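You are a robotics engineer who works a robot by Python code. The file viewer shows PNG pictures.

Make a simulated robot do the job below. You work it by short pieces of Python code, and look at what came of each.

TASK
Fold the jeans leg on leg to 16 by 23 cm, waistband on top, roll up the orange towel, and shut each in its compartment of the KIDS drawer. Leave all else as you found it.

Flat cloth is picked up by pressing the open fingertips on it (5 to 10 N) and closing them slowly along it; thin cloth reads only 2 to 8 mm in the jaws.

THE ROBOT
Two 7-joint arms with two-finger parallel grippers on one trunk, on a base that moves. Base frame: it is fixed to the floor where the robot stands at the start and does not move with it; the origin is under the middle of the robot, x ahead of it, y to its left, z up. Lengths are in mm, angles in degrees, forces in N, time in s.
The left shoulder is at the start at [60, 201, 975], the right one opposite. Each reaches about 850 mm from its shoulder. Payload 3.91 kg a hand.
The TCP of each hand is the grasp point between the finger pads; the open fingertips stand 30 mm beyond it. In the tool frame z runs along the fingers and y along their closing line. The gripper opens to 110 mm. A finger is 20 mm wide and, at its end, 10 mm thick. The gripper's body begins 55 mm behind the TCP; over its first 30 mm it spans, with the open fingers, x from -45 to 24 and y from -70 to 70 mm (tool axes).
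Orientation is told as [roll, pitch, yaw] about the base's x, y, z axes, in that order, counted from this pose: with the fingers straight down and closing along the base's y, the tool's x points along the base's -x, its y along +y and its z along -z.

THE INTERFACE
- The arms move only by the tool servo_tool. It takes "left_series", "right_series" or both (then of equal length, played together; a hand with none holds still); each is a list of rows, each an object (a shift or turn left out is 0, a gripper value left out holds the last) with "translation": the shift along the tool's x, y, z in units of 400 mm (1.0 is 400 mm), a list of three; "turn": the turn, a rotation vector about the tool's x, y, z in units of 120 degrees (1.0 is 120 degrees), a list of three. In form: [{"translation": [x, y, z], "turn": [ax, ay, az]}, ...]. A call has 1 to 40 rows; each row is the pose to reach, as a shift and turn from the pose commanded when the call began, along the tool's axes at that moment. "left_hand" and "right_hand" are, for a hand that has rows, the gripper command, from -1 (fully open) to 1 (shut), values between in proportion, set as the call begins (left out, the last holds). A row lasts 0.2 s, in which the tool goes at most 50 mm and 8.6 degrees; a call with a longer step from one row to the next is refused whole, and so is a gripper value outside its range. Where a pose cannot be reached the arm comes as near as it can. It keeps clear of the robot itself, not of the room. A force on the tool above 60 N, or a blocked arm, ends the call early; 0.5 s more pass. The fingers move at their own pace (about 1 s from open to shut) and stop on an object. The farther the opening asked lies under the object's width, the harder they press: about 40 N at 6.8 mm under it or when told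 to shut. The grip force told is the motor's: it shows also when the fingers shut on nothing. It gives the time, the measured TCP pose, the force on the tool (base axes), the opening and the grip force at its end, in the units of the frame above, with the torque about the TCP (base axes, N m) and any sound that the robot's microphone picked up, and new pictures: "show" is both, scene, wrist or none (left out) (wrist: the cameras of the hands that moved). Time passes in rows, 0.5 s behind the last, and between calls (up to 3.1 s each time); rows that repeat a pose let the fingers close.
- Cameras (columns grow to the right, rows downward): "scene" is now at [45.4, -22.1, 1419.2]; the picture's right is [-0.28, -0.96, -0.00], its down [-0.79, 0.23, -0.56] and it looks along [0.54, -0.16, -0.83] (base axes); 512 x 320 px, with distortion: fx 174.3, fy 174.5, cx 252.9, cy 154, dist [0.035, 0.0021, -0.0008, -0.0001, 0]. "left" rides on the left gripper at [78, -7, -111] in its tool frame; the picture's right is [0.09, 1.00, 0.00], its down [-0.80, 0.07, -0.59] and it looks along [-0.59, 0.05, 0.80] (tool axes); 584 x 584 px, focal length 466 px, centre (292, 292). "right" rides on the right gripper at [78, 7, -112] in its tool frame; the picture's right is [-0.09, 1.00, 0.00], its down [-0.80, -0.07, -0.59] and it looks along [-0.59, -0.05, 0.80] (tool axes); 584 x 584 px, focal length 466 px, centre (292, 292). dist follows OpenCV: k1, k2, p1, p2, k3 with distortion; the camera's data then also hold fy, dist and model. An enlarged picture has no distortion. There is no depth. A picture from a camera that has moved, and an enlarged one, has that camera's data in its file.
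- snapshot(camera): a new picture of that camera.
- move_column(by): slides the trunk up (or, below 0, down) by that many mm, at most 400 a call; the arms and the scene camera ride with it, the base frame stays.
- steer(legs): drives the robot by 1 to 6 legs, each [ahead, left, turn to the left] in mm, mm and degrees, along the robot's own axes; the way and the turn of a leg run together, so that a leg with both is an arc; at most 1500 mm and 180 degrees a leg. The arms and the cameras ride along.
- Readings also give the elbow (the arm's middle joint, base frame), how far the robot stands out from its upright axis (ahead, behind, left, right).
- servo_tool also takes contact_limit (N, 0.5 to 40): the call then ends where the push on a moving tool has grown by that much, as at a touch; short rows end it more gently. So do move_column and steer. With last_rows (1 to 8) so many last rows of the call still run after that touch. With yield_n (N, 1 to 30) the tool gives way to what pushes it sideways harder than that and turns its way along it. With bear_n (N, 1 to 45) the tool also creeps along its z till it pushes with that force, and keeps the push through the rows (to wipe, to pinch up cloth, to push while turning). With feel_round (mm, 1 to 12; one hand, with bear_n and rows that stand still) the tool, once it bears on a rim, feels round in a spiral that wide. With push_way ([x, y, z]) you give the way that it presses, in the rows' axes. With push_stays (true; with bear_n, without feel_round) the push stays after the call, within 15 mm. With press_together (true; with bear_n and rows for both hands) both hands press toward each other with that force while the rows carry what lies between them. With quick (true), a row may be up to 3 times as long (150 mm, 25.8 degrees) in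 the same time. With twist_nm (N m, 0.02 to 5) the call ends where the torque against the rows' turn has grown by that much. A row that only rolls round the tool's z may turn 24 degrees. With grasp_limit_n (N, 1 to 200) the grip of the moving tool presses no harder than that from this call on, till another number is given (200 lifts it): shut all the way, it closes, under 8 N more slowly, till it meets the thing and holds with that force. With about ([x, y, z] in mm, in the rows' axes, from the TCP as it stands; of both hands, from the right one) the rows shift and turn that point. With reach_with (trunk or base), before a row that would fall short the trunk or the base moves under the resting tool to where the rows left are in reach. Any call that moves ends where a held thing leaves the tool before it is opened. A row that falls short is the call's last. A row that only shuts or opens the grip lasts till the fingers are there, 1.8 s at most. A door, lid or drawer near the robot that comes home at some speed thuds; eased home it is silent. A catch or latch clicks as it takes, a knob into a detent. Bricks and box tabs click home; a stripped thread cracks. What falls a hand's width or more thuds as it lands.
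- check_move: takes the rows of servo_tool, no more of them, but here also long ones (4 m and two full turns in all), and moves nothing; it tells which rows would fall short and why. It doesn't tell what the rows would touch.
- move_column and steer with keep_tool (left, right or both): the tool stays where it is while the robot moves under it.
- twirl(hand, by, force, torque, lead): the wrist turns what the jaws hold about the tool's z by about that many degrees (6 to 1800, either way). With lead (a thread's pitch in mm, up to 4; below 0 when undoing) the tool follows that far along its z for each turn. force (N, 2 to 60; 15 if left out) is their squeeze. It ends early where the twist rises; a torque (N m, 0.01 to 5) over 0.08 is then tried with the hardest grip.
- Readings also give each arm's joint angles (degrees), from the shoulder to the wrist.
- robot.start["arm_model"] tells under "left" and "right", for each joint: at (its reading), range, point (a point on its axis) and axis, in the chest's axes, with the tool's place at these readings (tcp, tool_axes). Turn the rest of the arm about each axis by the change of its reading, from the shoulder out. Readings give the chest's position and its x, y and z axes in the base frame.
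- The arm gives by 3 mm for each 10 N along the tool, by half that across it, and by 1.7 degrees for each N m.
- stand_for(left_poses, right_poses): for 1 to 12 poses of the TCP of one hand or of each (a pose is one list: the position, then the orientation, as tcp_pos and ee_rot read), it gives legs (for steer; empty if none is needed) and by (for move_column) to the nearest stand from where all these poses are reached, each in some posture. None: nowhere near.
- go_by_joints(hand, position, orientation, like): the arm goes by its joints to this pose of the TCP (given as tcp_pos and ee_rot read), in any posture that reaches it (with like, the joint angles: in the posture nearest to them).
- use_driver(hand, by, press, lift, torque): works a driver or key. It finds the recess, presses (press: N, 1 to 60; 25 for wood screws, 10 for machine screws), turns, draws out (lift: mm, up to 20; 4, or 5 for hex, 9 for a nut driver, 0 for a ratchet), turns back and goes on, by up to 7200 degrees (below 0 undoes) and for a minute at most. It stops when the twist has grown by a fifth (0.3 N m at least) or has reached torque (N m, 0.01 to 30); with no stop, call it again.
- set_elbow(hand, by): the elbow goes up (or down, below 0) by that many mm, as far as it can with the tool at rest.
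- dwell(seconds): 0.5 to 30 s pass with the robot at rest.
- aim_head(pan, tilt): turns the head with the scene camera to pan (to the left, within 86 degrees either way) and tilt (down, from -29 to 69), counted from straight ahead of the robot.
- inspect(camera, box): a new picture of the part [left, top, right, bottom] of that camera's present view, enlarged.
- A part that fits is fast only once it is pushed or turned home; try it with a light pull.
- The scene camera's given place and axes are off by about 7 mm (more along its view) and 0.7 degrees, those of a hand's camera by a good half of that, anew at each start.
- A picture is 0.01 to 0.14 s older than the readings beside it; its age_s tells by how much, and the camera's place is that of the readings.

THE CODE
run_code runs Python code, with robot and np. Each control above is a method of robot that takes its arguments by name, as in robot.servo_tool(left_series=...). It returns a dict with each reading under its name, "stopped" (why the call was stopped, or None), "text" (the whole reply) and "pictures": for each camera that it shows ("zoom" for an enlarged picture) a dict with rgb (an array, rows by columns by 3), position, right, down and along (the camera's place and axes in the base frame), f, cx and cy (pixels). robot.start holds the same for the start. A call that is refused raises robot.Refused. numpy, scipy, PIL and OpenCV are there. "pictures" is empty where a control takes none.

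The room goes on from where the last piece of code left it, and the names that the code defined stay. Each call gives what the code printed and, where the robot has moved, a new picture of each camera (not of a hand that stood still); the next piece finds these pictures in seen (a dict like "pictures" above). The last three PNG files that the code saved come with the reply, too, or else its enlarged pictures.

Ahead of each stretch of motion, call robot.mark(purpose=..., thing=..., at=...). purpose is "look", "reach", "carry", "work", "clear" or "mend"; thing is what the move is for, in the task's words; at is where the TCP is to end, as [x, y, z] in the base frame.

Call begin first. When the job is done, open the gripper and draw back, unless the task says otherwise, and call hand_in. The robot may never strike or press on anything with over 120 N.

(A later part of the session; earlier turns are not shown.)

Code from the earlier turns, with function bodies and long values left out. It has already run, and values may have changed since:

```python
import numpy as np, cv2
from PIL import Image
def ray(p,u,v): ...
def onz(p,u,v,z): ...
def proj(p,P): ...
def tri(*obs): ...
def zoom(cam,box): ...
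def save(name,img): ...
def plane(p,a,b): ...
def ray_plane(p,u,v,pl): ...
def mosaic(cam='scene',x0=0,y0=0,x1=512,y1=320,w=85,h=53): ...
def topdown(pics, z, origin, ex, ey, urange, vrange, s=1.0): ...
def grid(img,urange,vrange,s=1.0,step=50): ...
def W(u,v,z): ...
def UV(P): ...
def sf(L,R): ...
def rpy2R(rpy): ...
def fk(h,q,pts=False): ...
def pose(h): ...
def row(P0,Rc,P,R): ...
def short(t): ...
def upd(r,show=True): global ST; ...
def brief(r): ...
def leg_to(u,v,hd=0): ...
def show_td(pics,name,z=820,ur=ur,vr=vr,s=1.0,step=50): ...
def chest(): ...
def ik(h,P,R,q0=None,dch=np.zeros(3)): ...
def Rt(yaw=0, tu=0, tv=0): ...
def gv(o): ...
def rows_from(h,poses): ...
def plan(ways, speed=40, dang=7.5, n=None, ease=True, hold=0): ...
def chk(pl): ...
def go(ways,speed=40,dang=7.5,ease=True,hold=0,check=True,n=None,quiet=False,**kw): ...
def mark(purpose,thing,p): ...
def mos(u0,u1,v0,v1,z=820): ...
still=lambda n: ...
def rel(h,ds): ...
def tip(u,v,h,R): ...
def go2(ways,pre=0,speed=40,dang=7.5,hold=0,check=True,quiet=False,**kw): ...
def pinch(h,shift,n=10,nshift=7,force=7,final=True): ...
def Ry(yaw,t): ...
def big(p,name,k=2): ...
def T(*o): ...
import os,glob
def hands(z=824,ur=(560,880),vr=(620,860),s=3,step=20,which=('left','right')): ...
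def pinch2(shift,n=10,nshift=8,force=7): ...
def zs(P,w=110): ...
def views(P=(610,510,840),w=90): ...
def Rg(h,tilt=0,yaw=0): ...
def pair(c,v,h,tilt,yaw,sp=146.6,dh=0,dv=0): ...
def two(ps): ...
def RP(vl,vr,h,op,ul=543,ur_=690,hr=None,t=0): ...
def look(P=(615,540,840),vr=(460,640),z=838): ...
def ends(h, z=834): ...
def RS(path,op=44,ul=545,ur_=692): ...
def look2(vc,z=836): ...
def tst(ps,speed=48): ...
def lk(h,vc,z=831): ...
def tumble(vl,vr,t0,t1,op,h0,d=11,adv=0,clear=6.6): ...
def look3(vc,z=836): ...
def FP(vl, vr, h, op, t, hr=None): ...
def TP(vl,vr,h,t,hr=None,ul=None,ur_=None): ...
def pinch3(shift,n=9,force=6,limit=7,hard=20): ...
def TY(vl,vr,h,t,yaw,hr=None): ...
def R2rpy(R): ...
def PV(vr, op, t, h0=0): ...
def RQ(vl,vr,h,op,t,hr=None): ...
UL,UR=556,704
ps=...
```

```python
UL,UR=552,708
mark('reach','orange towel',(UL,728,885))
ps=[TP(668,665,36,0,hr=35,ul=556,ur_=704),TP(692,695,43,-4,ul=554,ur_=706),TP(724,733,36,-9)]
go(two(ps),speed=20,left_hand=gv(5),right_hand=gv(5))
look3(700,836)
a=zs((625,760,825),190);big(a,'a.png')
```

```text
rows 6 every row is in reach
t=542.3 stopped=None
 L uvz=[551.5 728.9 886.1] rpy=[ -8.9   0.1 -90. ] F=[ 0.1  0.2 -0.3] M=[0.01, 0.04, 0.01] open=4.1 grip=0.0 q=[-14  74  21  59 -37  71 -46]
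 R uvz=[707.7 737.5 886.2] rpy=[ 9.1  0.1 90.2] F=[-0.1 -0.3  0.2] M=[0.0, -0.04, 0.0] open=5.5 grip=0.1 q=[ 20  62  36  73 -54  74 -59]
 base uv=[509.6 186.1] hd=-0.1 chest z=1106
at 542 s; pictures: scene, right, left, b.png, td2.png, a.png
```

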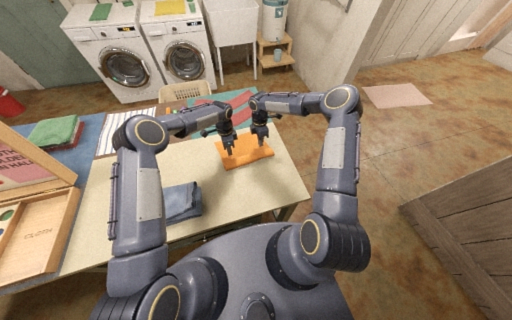

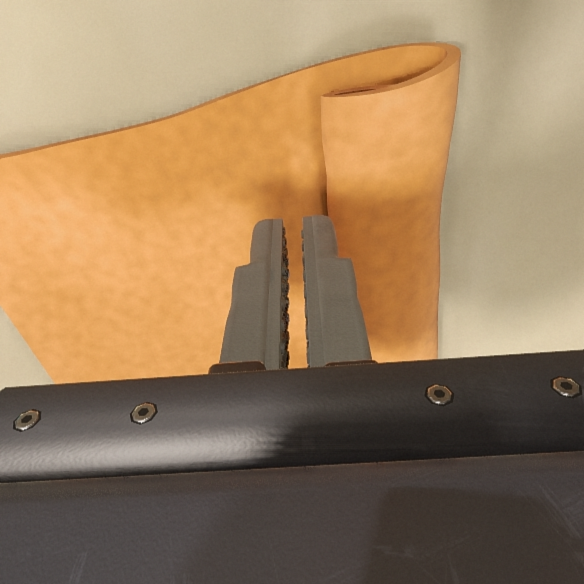

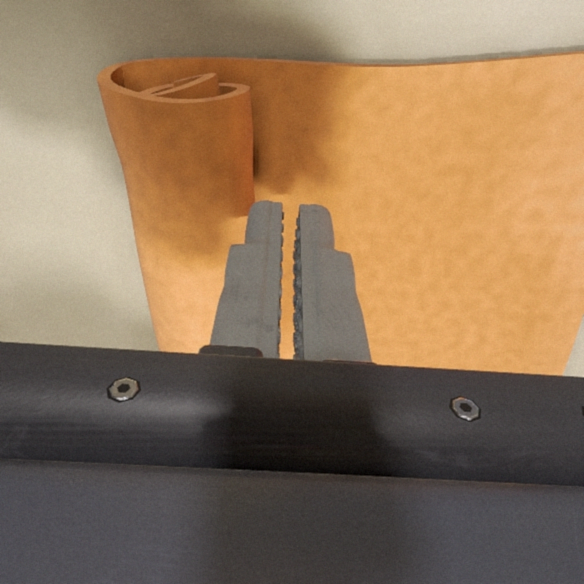

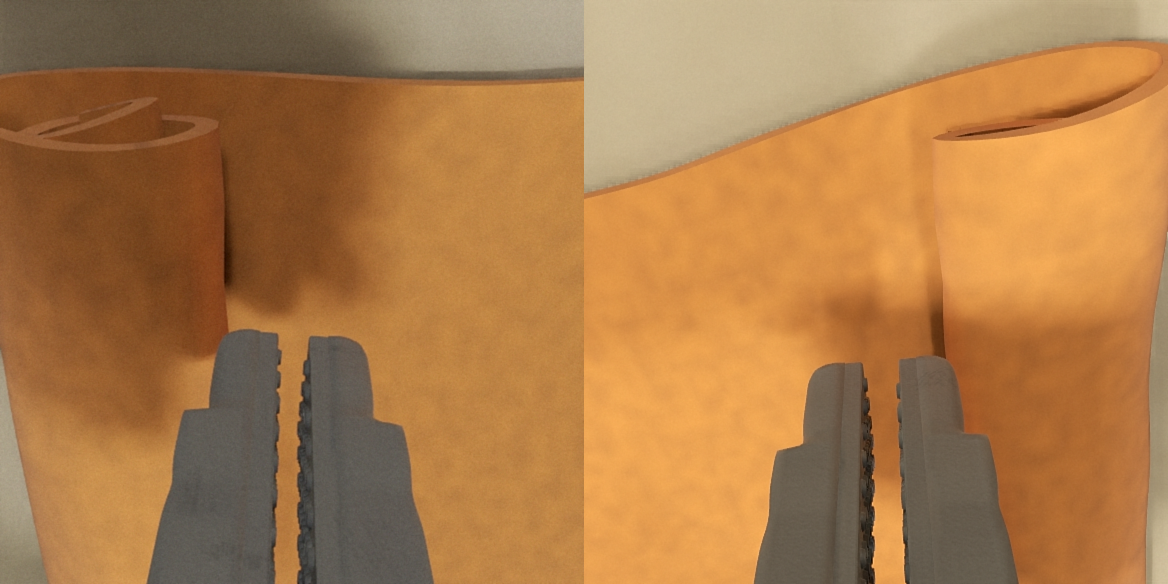

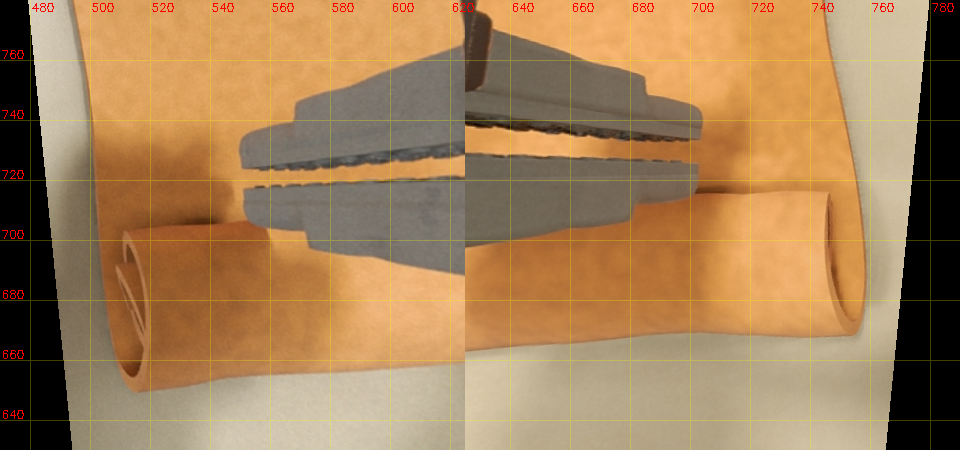

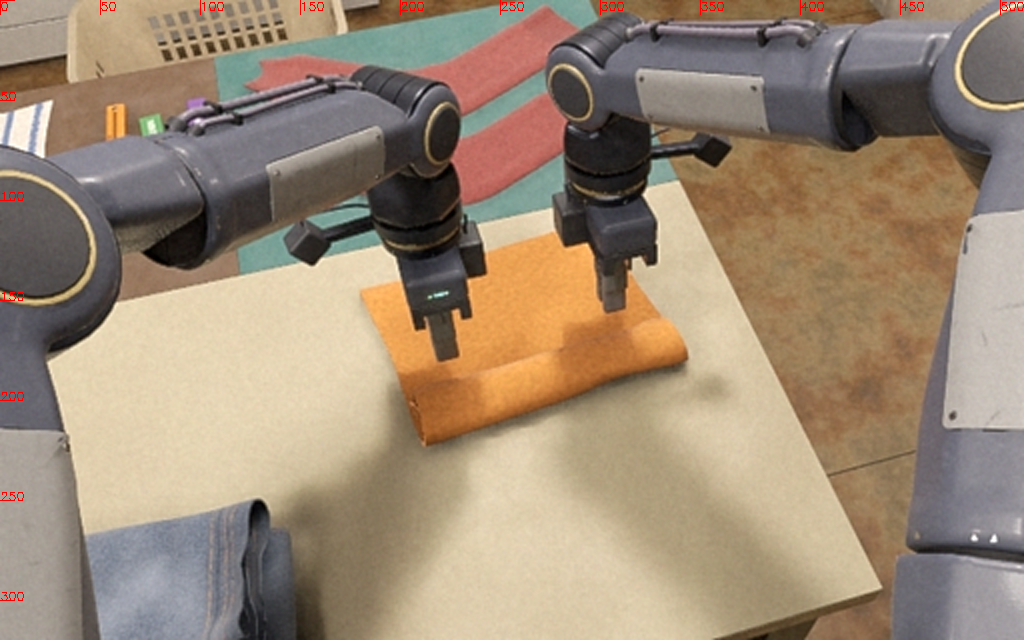

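```python
mark('work','orange towel',(UL,726,855))
go(two([TP(723,733,16,-9),TP(722,732,7.0,-9)]),speed=10,quiet=True)
r=upd(robot.servo_tool(left_series=still(3),right_series=still(3),bear_n=3))
look3(700,836);print()
```

```text
rows 4 every row is in reach
t=544.5 stopped=None
 L uvz=[552.5 726.8 854.5] rpy=[ -8.7   0.  -90. ] F=[ 1.2 -0.1  3.8] M=[0.03, 0.02, 0.0] open=3.8 grip=0.1 q=[-13  76  20  59 -38  68 -46]
 R uvz=[707.7 737.2 854.6] rpy=[ 8.9  0.  90.1] F=[-0.1  0.   3.9] M=[0.0, -0.02, 0.0] open=5.5 grip=0.0 q=[ 20  66  34  73 -56  70 -59]
 base uv=[509.6 186.1] hd=-0.1 chest z=1106
at 545 s; pictures: scene, right, left, a.png, b.png, td2.png
```

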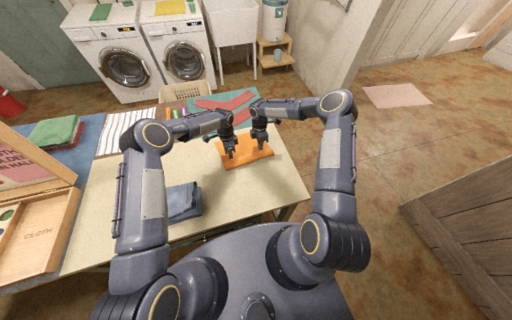

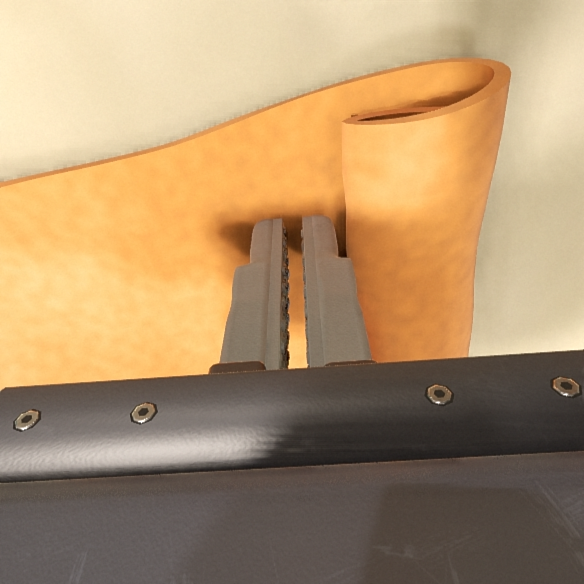

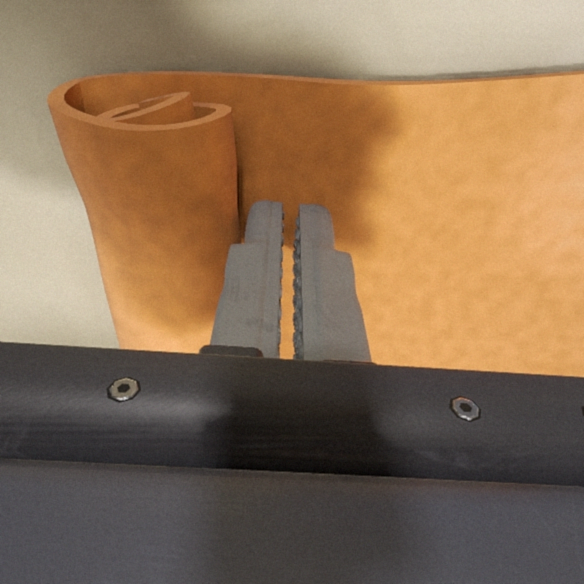

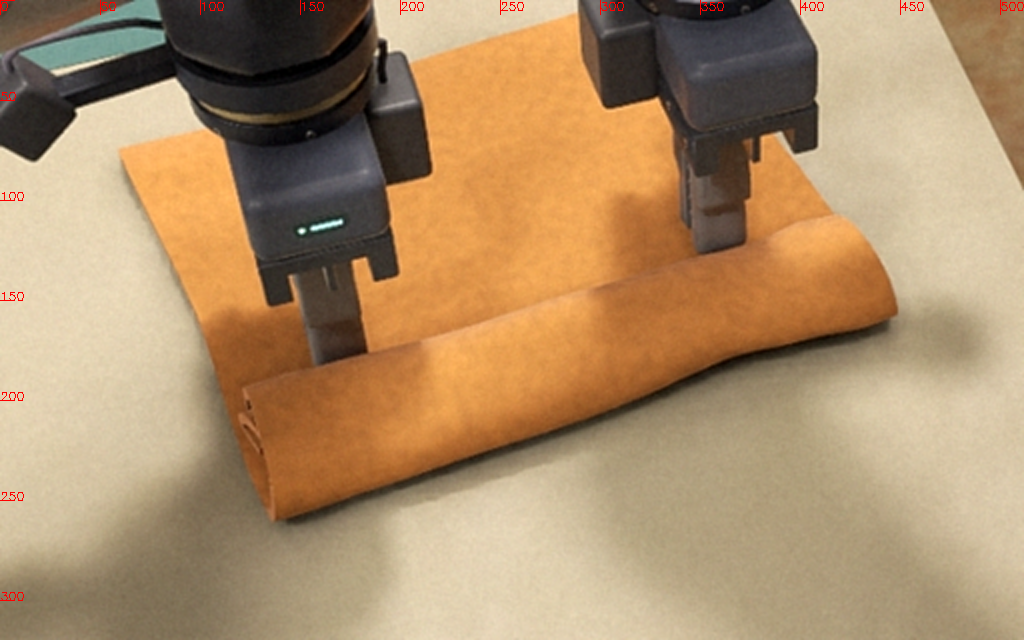

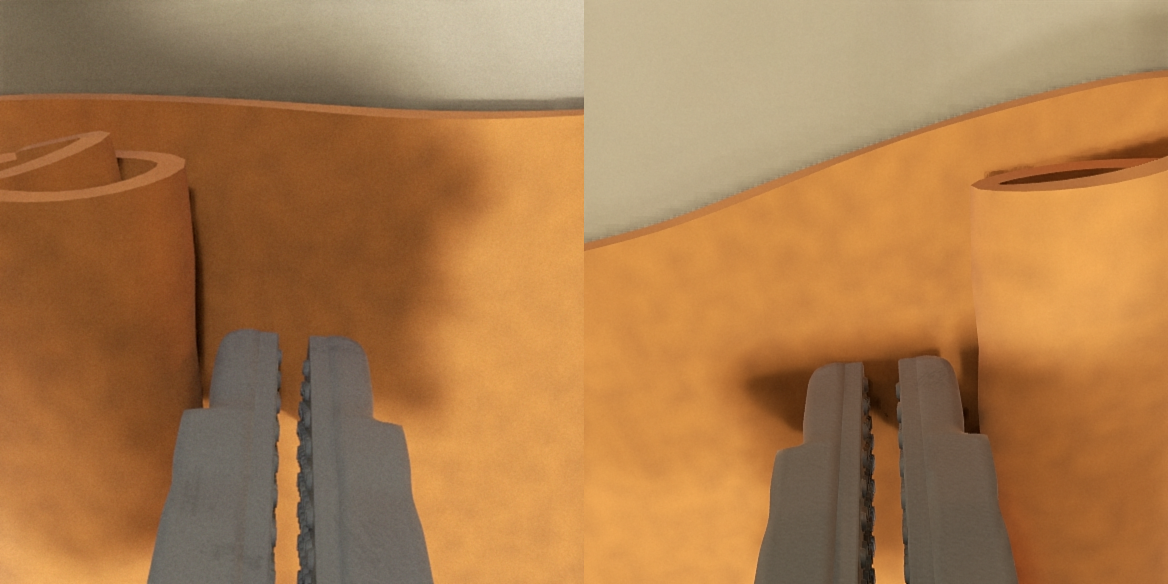

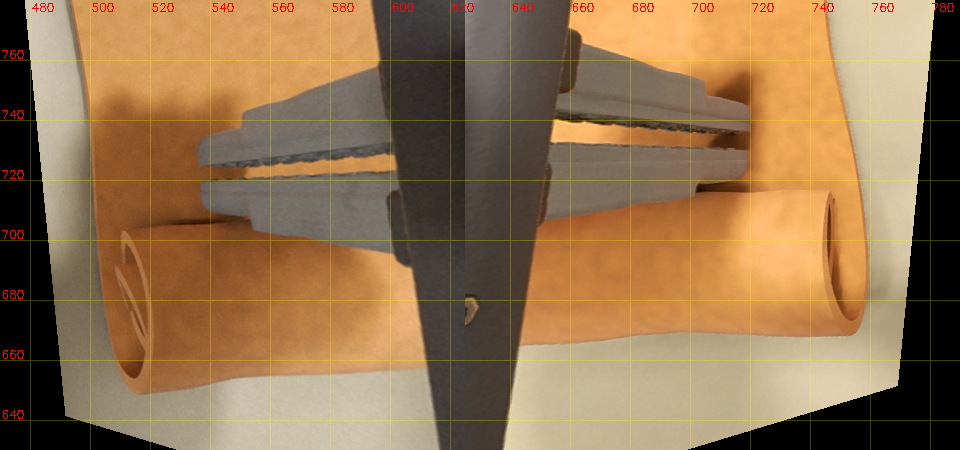

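```python
mark('work','orange towel',(UL,708,856))
go(two([TP(705,713,5.9,-6.5)]),n=3,ease=False,hold=1,left_hand=gv(40),right_hand=gv(30))
look3(680,836);print()
```

```text
rows 4 every row is in reach
t=545.6 stopped=None
 L uvz=[551.5 708.8 856.1] rpy=[ -6.4  -0.1 -90. ] F=[0.6 0.1 4.6] M=[0.03, -0.06, -0.01] open=39.7 grip=0.1 q=[-14  73  19  67 -39  62 -42]
 R uvz=[707.7 716.4 855.6] rpy=[ 6.3  0.1 89.7] F=[0.  0.6 2.9] M=[0.03, -0.07, 0.01] open=30.4 grip=0.3 q=[ 22  62  34  82 -58  65 -54]
 base uv=[509.6 186.1] hd=-0.0 chest z=1106
at 546 s; pictures: scene, right, left, a.png, b.png, td2.png
```

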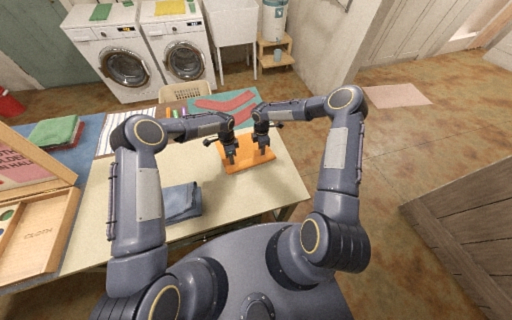

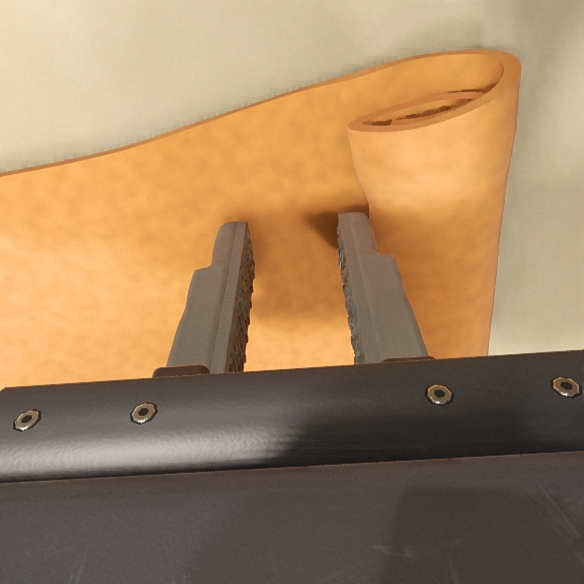

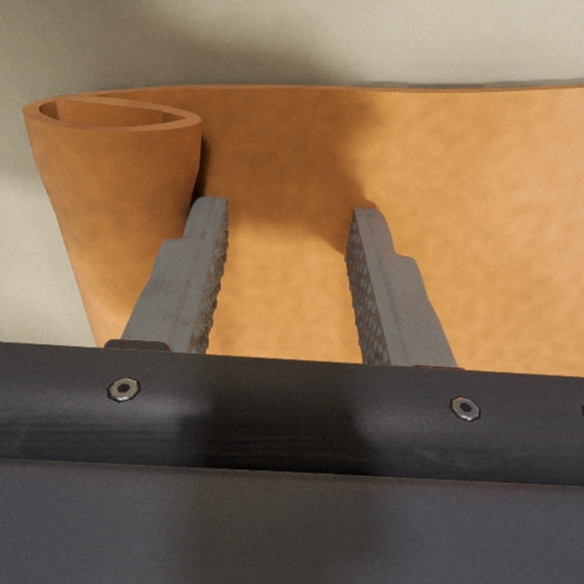

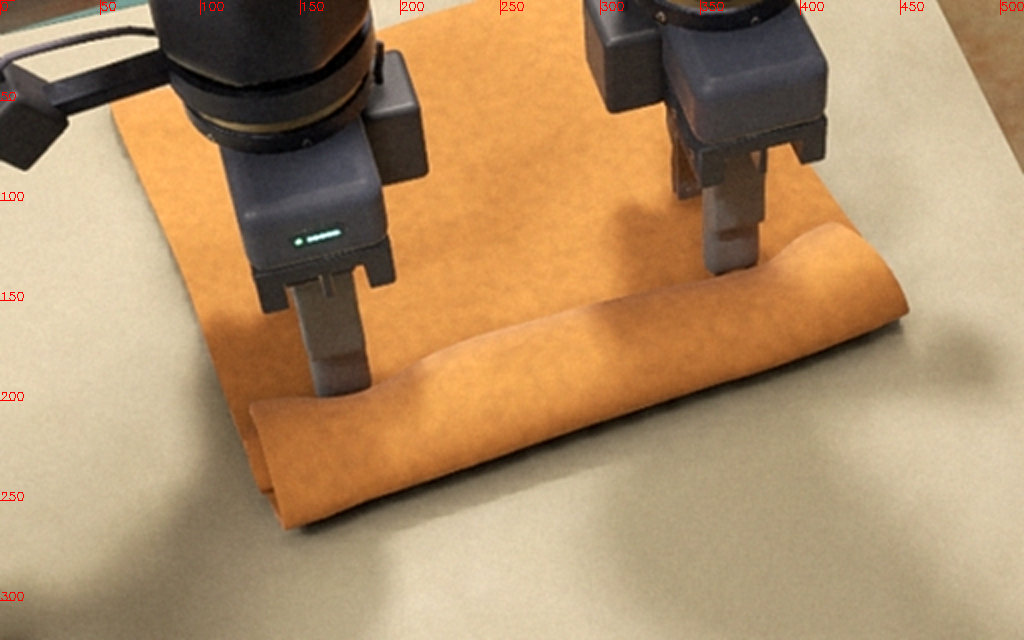

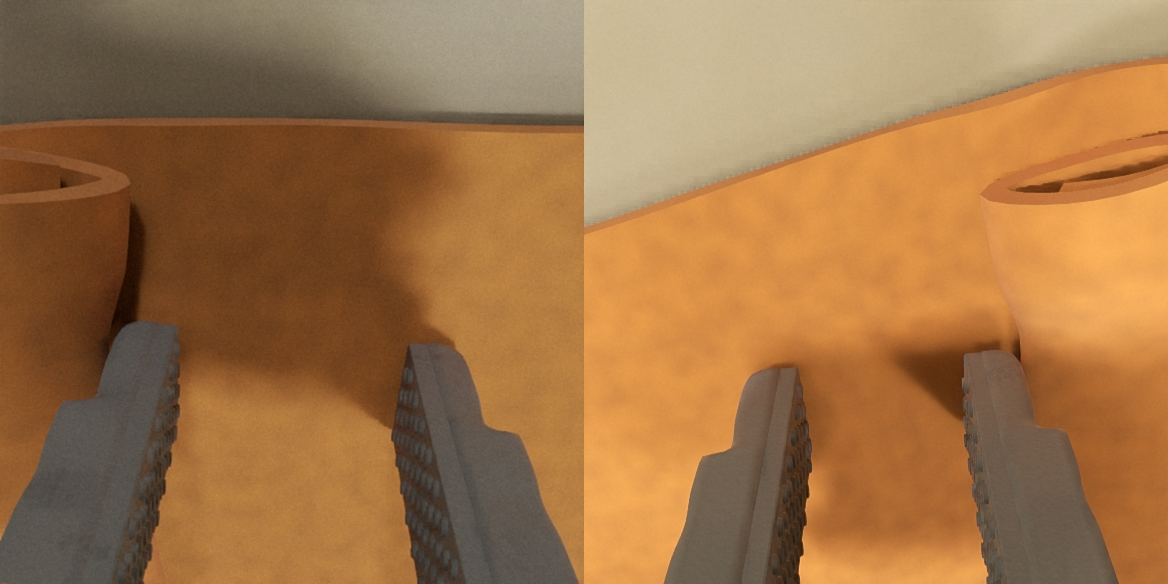

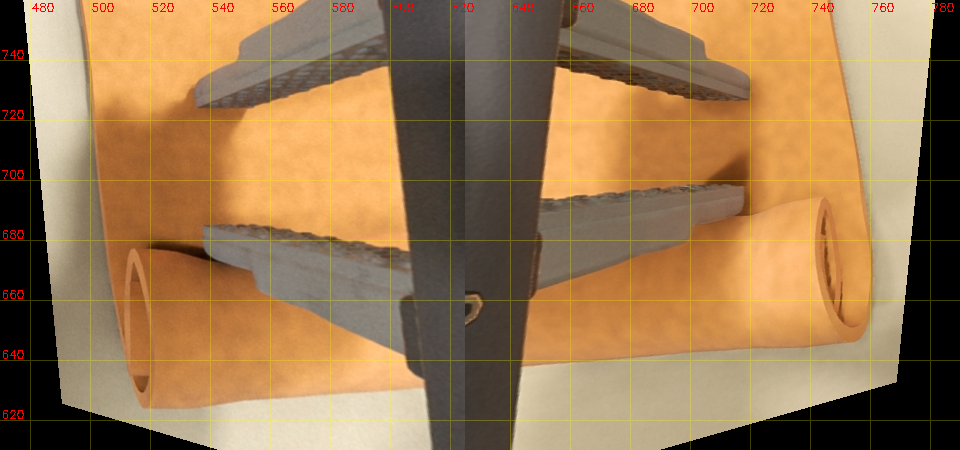

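```python
a=zs((610,770,825),150);big(a,'a.png')
show_td([a],'td1.png',z=824,ur=(440,800),vr=(600,920),s=3,step=20)
H=hands(z=824,ur=(440,800),vr=(600,920),s=3)
import linecache
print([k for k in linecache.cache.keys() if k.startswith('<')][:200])
```

```text
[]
at 546 s; pictures: td1.png, td2.png, td3.png
```

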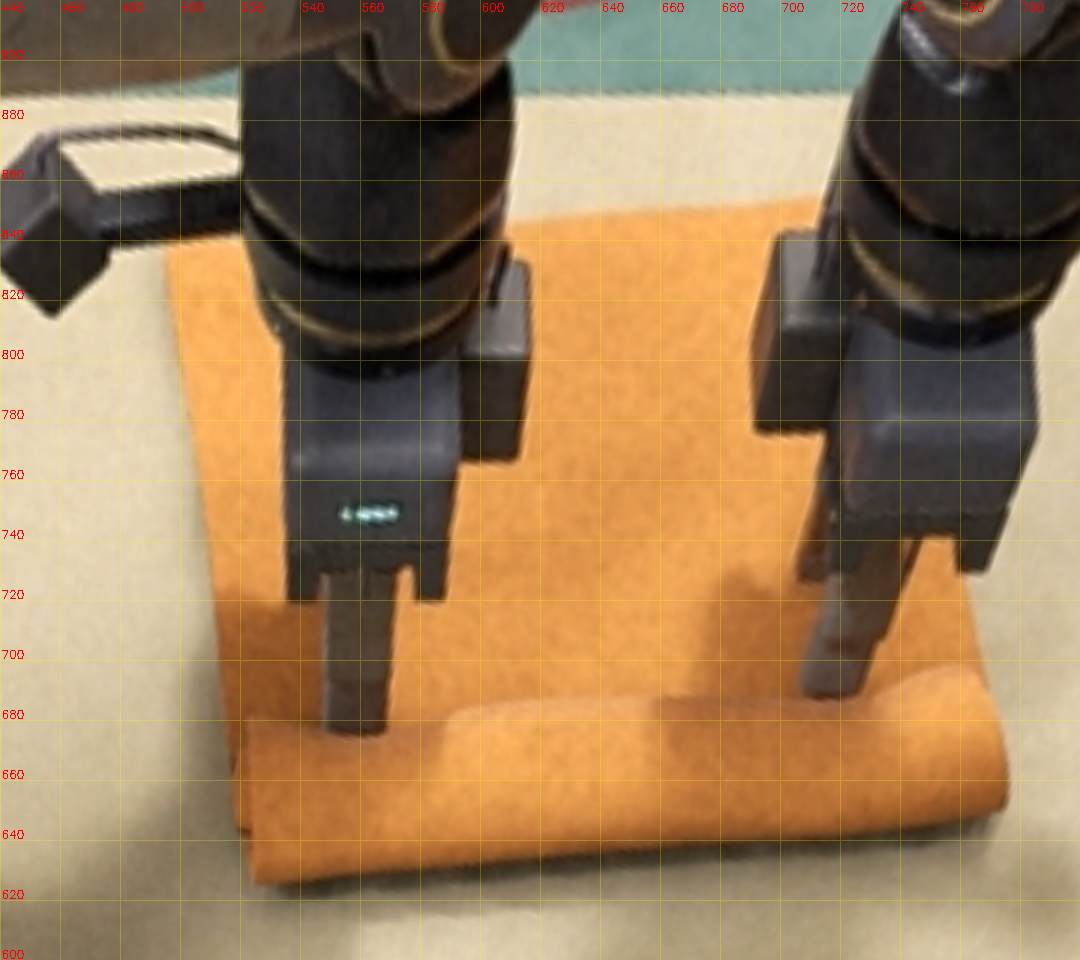

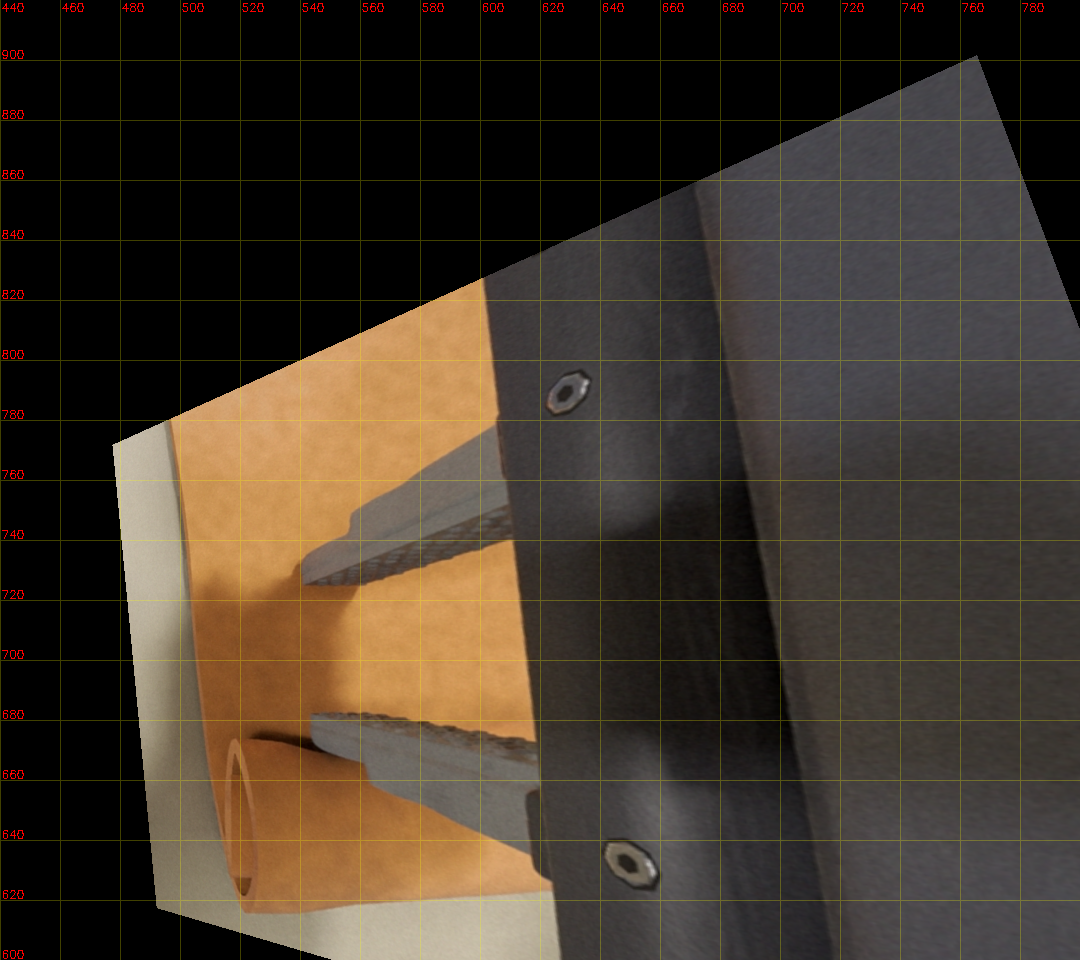

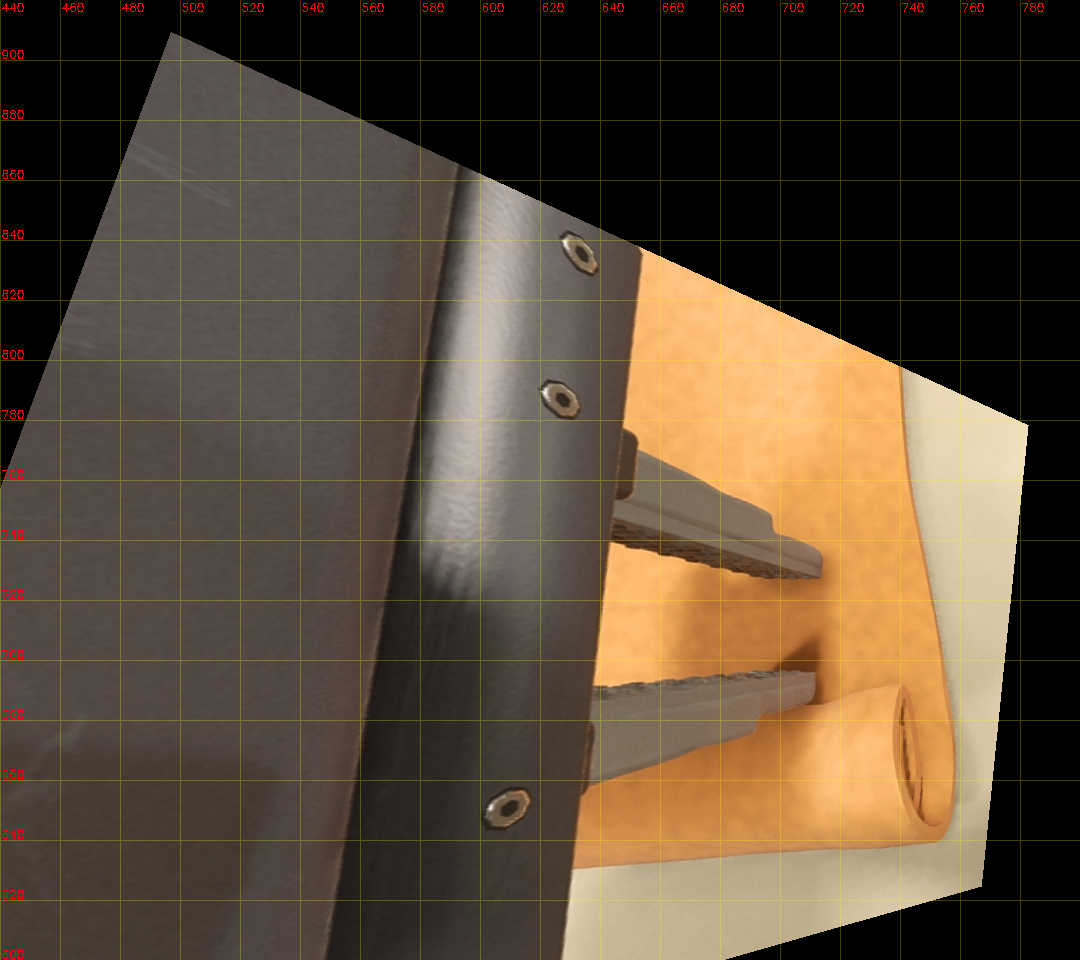

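```python
mark('work','orange towel',(UL,603,856))
go(two([TP(600,595,6.0,-6.5)]),speed=22,quiet=False)
mark('reach','orange towel',(548,728,880))
UL,UR=547,703
ps=[TP(603,598,24,-6.5,ul=552,ur_=708),TP(660,655,34,-7),TP(724,724,28,-8)]
go(two(ps),speed=32,left_hand=gv(33),right_hand=gv(33))
a=zs((625,640,825),150);big(a,'a.png')
H=hands(z=824,ur=(470,790),vr=(660,790),s=3)
l=np.array(Image.open('td2.png'));rr=np.array(Image.open('td3.png'));save('td2.png',np.hstack([l[:,:465],rr[:,465:]]));os.remove('td3.png')
```

```text
rows 7 every row is in reach
t=548.1 stopped=None
 L uvz=[552.2 602.8 856.2] rpy=[ -6.5   0.  -90. ] F=[1.2 1.5 4.3] M=[0.06, -0.06, -0.03] open=40.0 grip=0.4 q=[-17  64  17  92 -41  49 -28]
 R uvz=[708.9 597.4 856. ] rpy=[ 6.6 -0.1 90.2] F=[-0.6  1.   2.4] M=[0.03, -0.03, 0.02] open=30.4 grip=0.3 q=[ 27  50  32 110 -62  53 -41]
 base uv=[509.6 186.1] hd=-0.0 chest z=1105
rows 6 every row is in reach
t=549.8 stopped=None
 L uvz=[546.7 728.3 876.3] rpy=[ -8.4   0.3 -90. ] F=[ 0.   0.1 -0.4] M=[0.0, 0.04, 0.0] open=32.8 grip=0.1 q=[-14  73  19  60 -36  69 -47]
 R uvz=[702.6 728.6 876.9] rpy=[ 8.3  0.1 90.2] F=[-0.3 -0.2  0. ] M=[-0.03, -0.04, 0.03] open=33.3 grip=0.1 q=[ 20  62  34  77 -54  70 -57]
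 base uv=[509.6 186.1] hd=-0.0 chest z=1105
at 550 s; pictures: scene, right, left, a.png, td2.png
```

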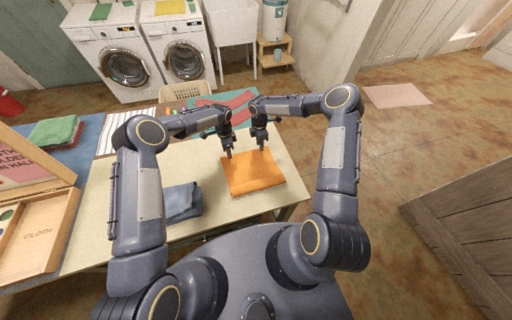

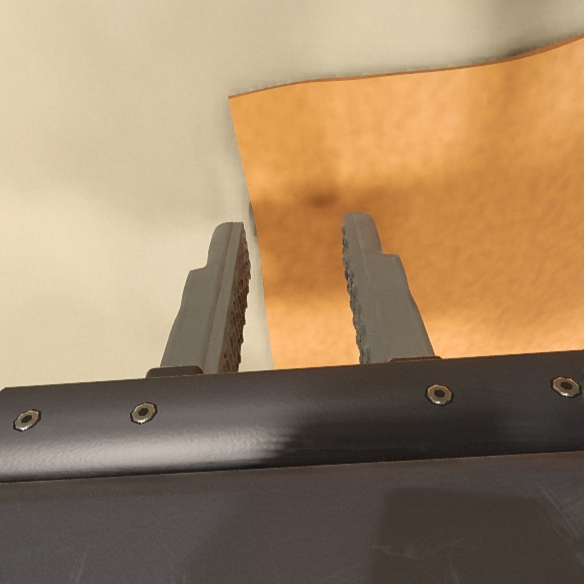

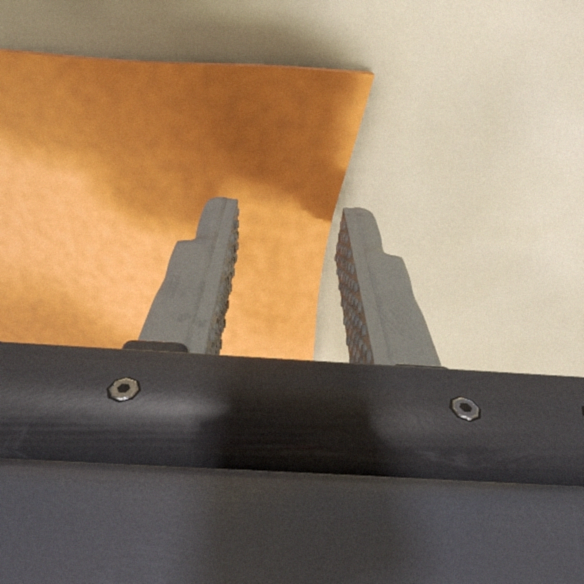

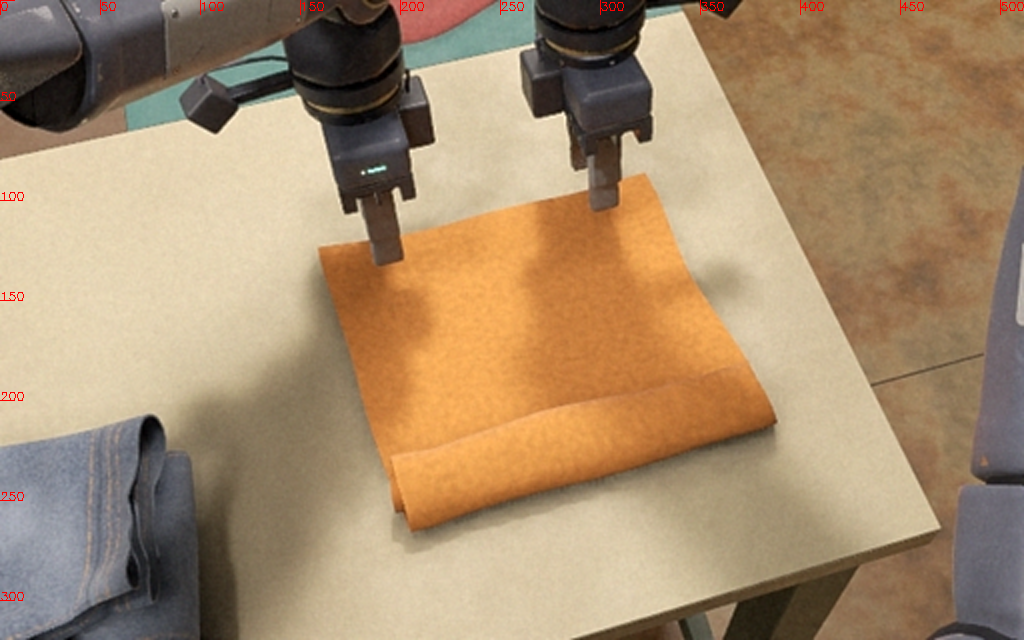

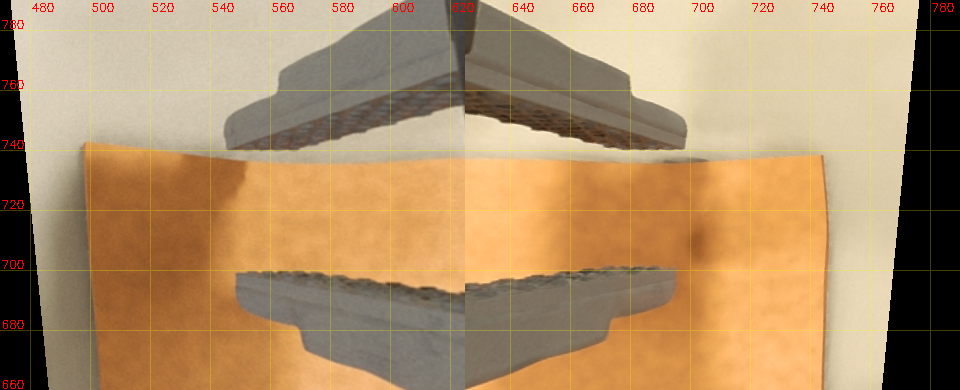

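```python
UL,UR=544,698
mark('reach','orange towel',(UL,727,854))
go(two([TP(724.5,723,13,-6),TP(724.5,723,5,-5)]),speed=10,quiet=True)
mark('work','orange towel',(UL,727,853))
pinch3((0,0,0),n=8,force=6,limit=7,hard=20)
c=zoom('left',[130,20,450,340]);b=zoom('right',[130,20,450,340]);save('b.png',np.hstack([c['rgb'],b['rgb']]))
a=zs((625,630,825),130);big(a,'a.png')
show_td([a],'td1.png',z=834,ur=(470,800),vr=(470,640),s=3,step=20)
```

```text
rows 4 every row is in reach
t=555.7 stopped=None
 L uvz=[545.4 726.5 852.6] rpy=[ -4.8  -0.5 -89.8] F=[ 1.5 -0.1  6.6] M=[-0.01, 0.13, 0.01] open=6.1 grip=4.1 q=[-13  74  17  64 -38  62 -44]
 R uvz=[697.6 725.7 852.7] rpy=[ 5.  -0.3 90. ] F=[-1.6 -0.4  4.9] M=[0.01, 0.04, 0.0] open=5.5 grip=9.0 q=[ 21  63  34  80 -58  64 -54]
 base uv=[509.6 186.1] hd=-0.0 chest z=1105
t=556.7 stopped=None
 L uvz=[545.6 726.5 852.8] rpy=[ -4.9  -0.1 -89.8] F=[ 0.8 -0.4  4.3] M=[-0.05, 0.11, 0.02] open=4.9 grip=21.1 q=[-14  74  17  64 -38  62 -44]
 R uvz=[697.5 725.3 852.8] rpy=[ 4.7 -0.2 89.9] F=[-0.5 -0.7  4.6] M=[0.0, 0.06, 0.01] open=4.9 grip=17.7 q=[ 21  63  34  80 -58  64 -54]
 base uv=[509.6 186.1] hd=-0.1 chest z=1105
at 557 s; pictures: scene, right, left, b.png, a.png, td1.png
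```

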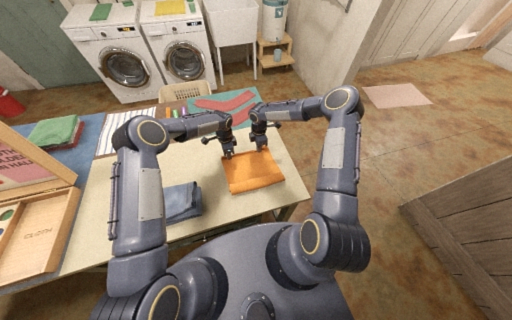

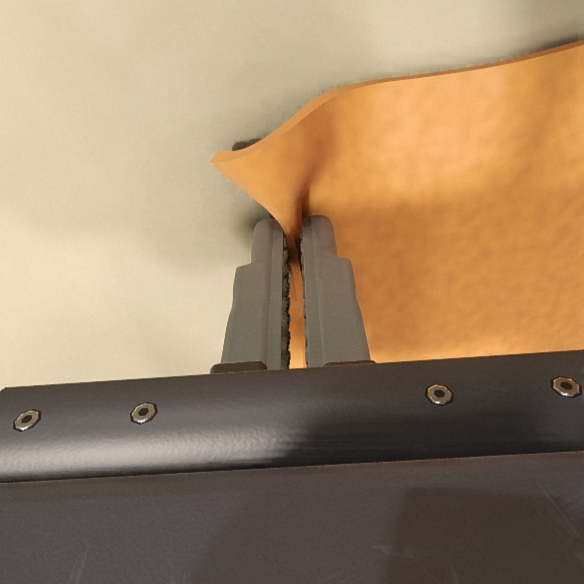

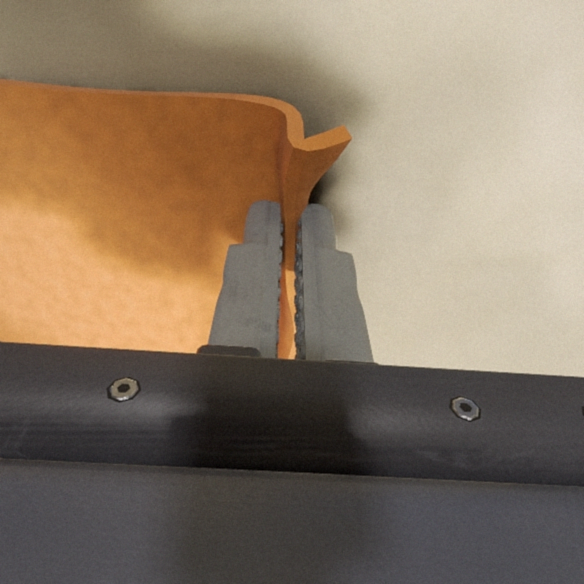

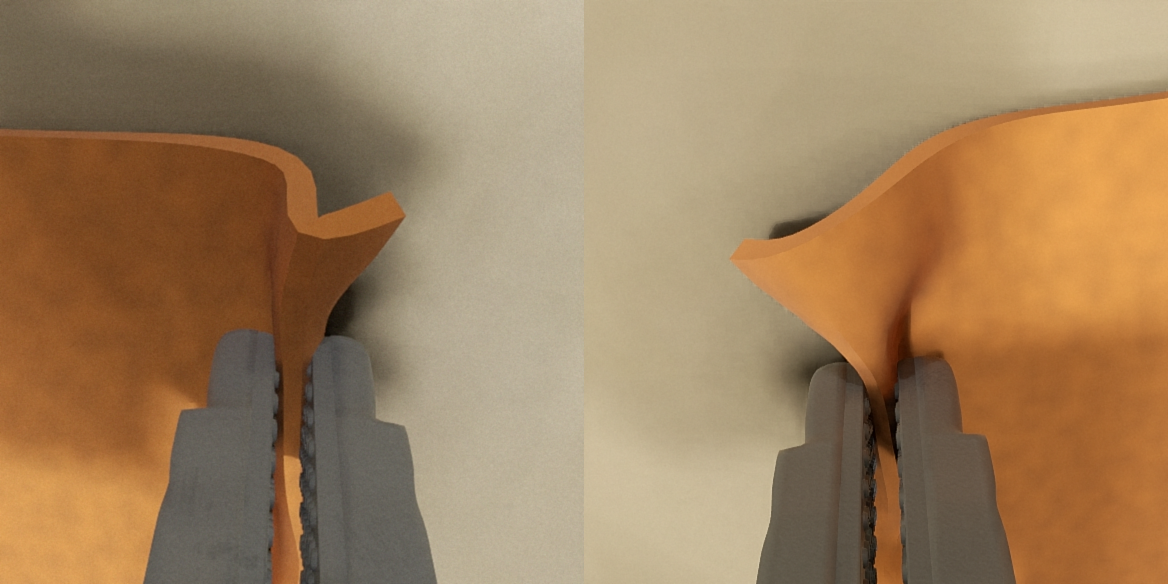

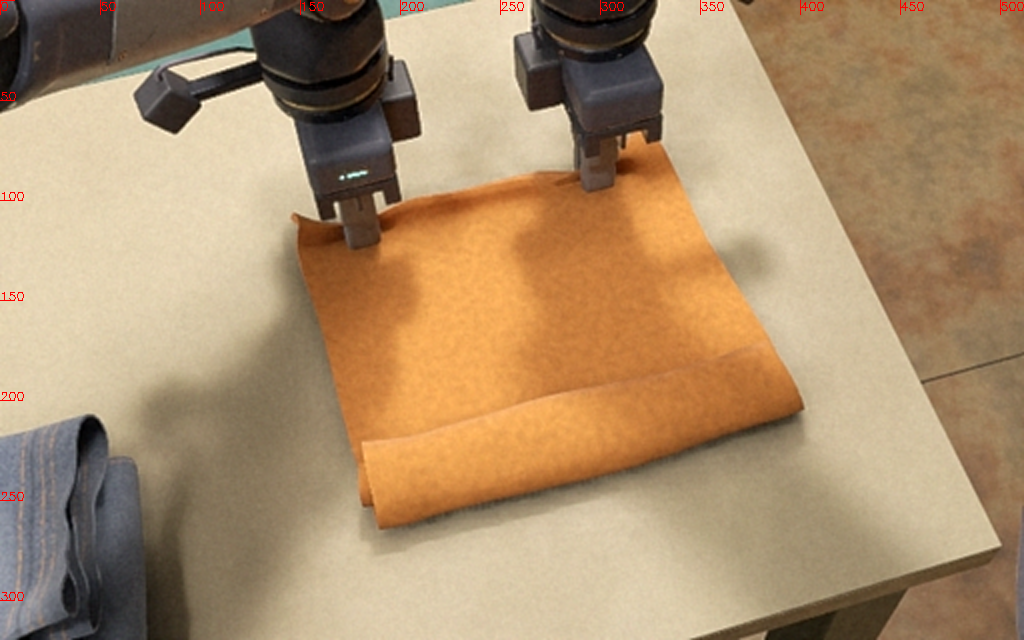

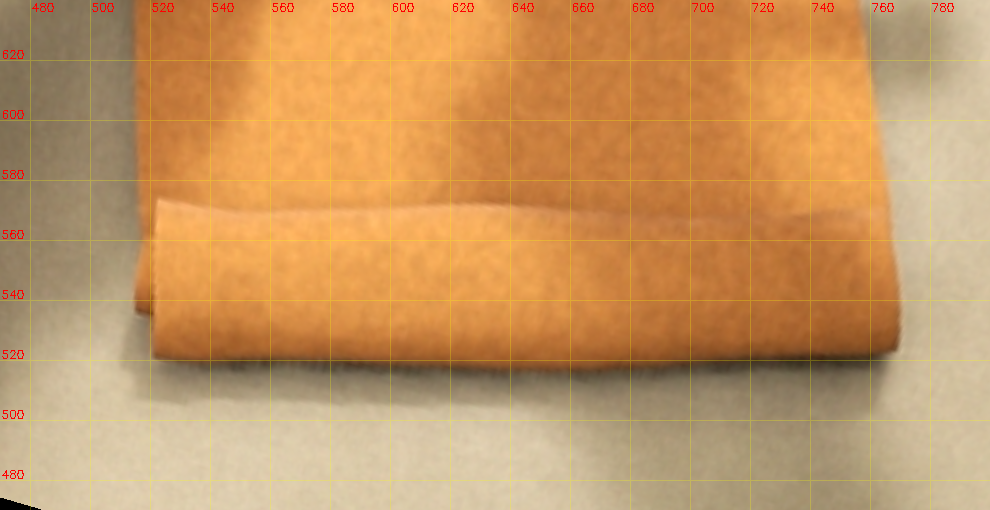

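```python
def HP(v,h,t,du): return TP(v,v,h,t,ul=545.5+du,ur_=697.5+du)
ps=[HP(720,22,-3,0),HP(690,58,3,2),HP(625,80,10,5),HP(560,74,12,8),HP(510,56,12,10),HP(478,42,10,11),HP(452,30,8,11)]
print(tst(ps))
for v,t in [(452,8),(452,0),(470,10)]:
    p=HP(v,30,t,11)
    for h,x in zip(['left','right'],p):
        print(v,t,h,ik(h,W(*x[:3]),x[3]))
```

```text
ok
452 8 left (array([-61. ,  53.1,  -9.3, 124.6, -37. ,  17.9,  -0. ]), np.float64(0.008230817354650193))
452 8 right (array([  48.6,   46. ,   52.2,  149.3, -103.8,   54.7,    3. ]), np.float64(0.007193813955697677))
452 0 left (array([-42.3,  52.7,   6.3, 120.6, -42. ,  28.5,  -2.3]), np.float64(0.006048652153064095))
452 0 right (array([ 35.1,  37.4,  37.9, 143.2, -85.5,  42.1, -10.4]), np.float64(0.006470757069053376))
470 10 left (array([-61.9,  53.8, -12.1, 123.4, -37.1,  16.9,  -1.2]), np.float64(0.008396314013495965))
470 10 right (array([  48.8,   46.8,   52.7,  147.4, -105.2,   55.2,    2.4]), np.float64(0.007106571345152573))
at 557 s; pictures: scene
```

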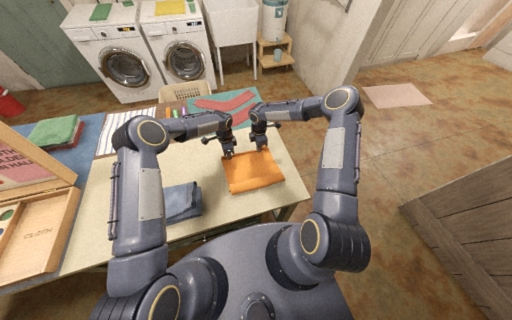

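```python
mark('work','orange towel',(556,478,892))
ps=[HP(720,22,-3,0),HP(690,58,3,2),HP(625,80,8,5),HP(560,74,8,8),HP(510,56,6,10),HP(480,42,4,11)]
go(two(ps),speed=18)
def lookN(vc,z=836,w=90):
    a=zs((630,vc,835),w);big(a,'a.png')
    H=hands(z=z,ur=(470,800),vr=(vc-90,vc+80),s=3)
    l=np.array(Image.open('td2.png'));rr=np.array(Image.open('td3.png'));save('td2.png',np.hstack([l[:,:480],rr[:,480:]]));os.remove('td3.png')
    return a
lookN(540);print()
```

```text
rows 18 every row is in reach
t=560.8 stopped=None
 L uvz=[555.3 478.1 890.7] rpy=[  3.9   0.  -90.1] F=[0.5 0.  0.2] M=[-0.02, 0.0, 0.01] open=4.6 grip=20.5 q=[-39  51   9 120 -50  32   2]
 R uvz=[708.6 478.5 891.3] rpy=[-4.  -0.1 89.8] F=[-0.9 -0.3 -0.1] M=[0.03, -0.04, 0.01] open=4.6 grip=17.2 q=[ 27  32  30 141 -83  36 -12]
 base uv=[509.6 186.1] hd=-0.0 chest z=1105
at 561 s; pictures: scene, right, left, a.png, td2.png
```

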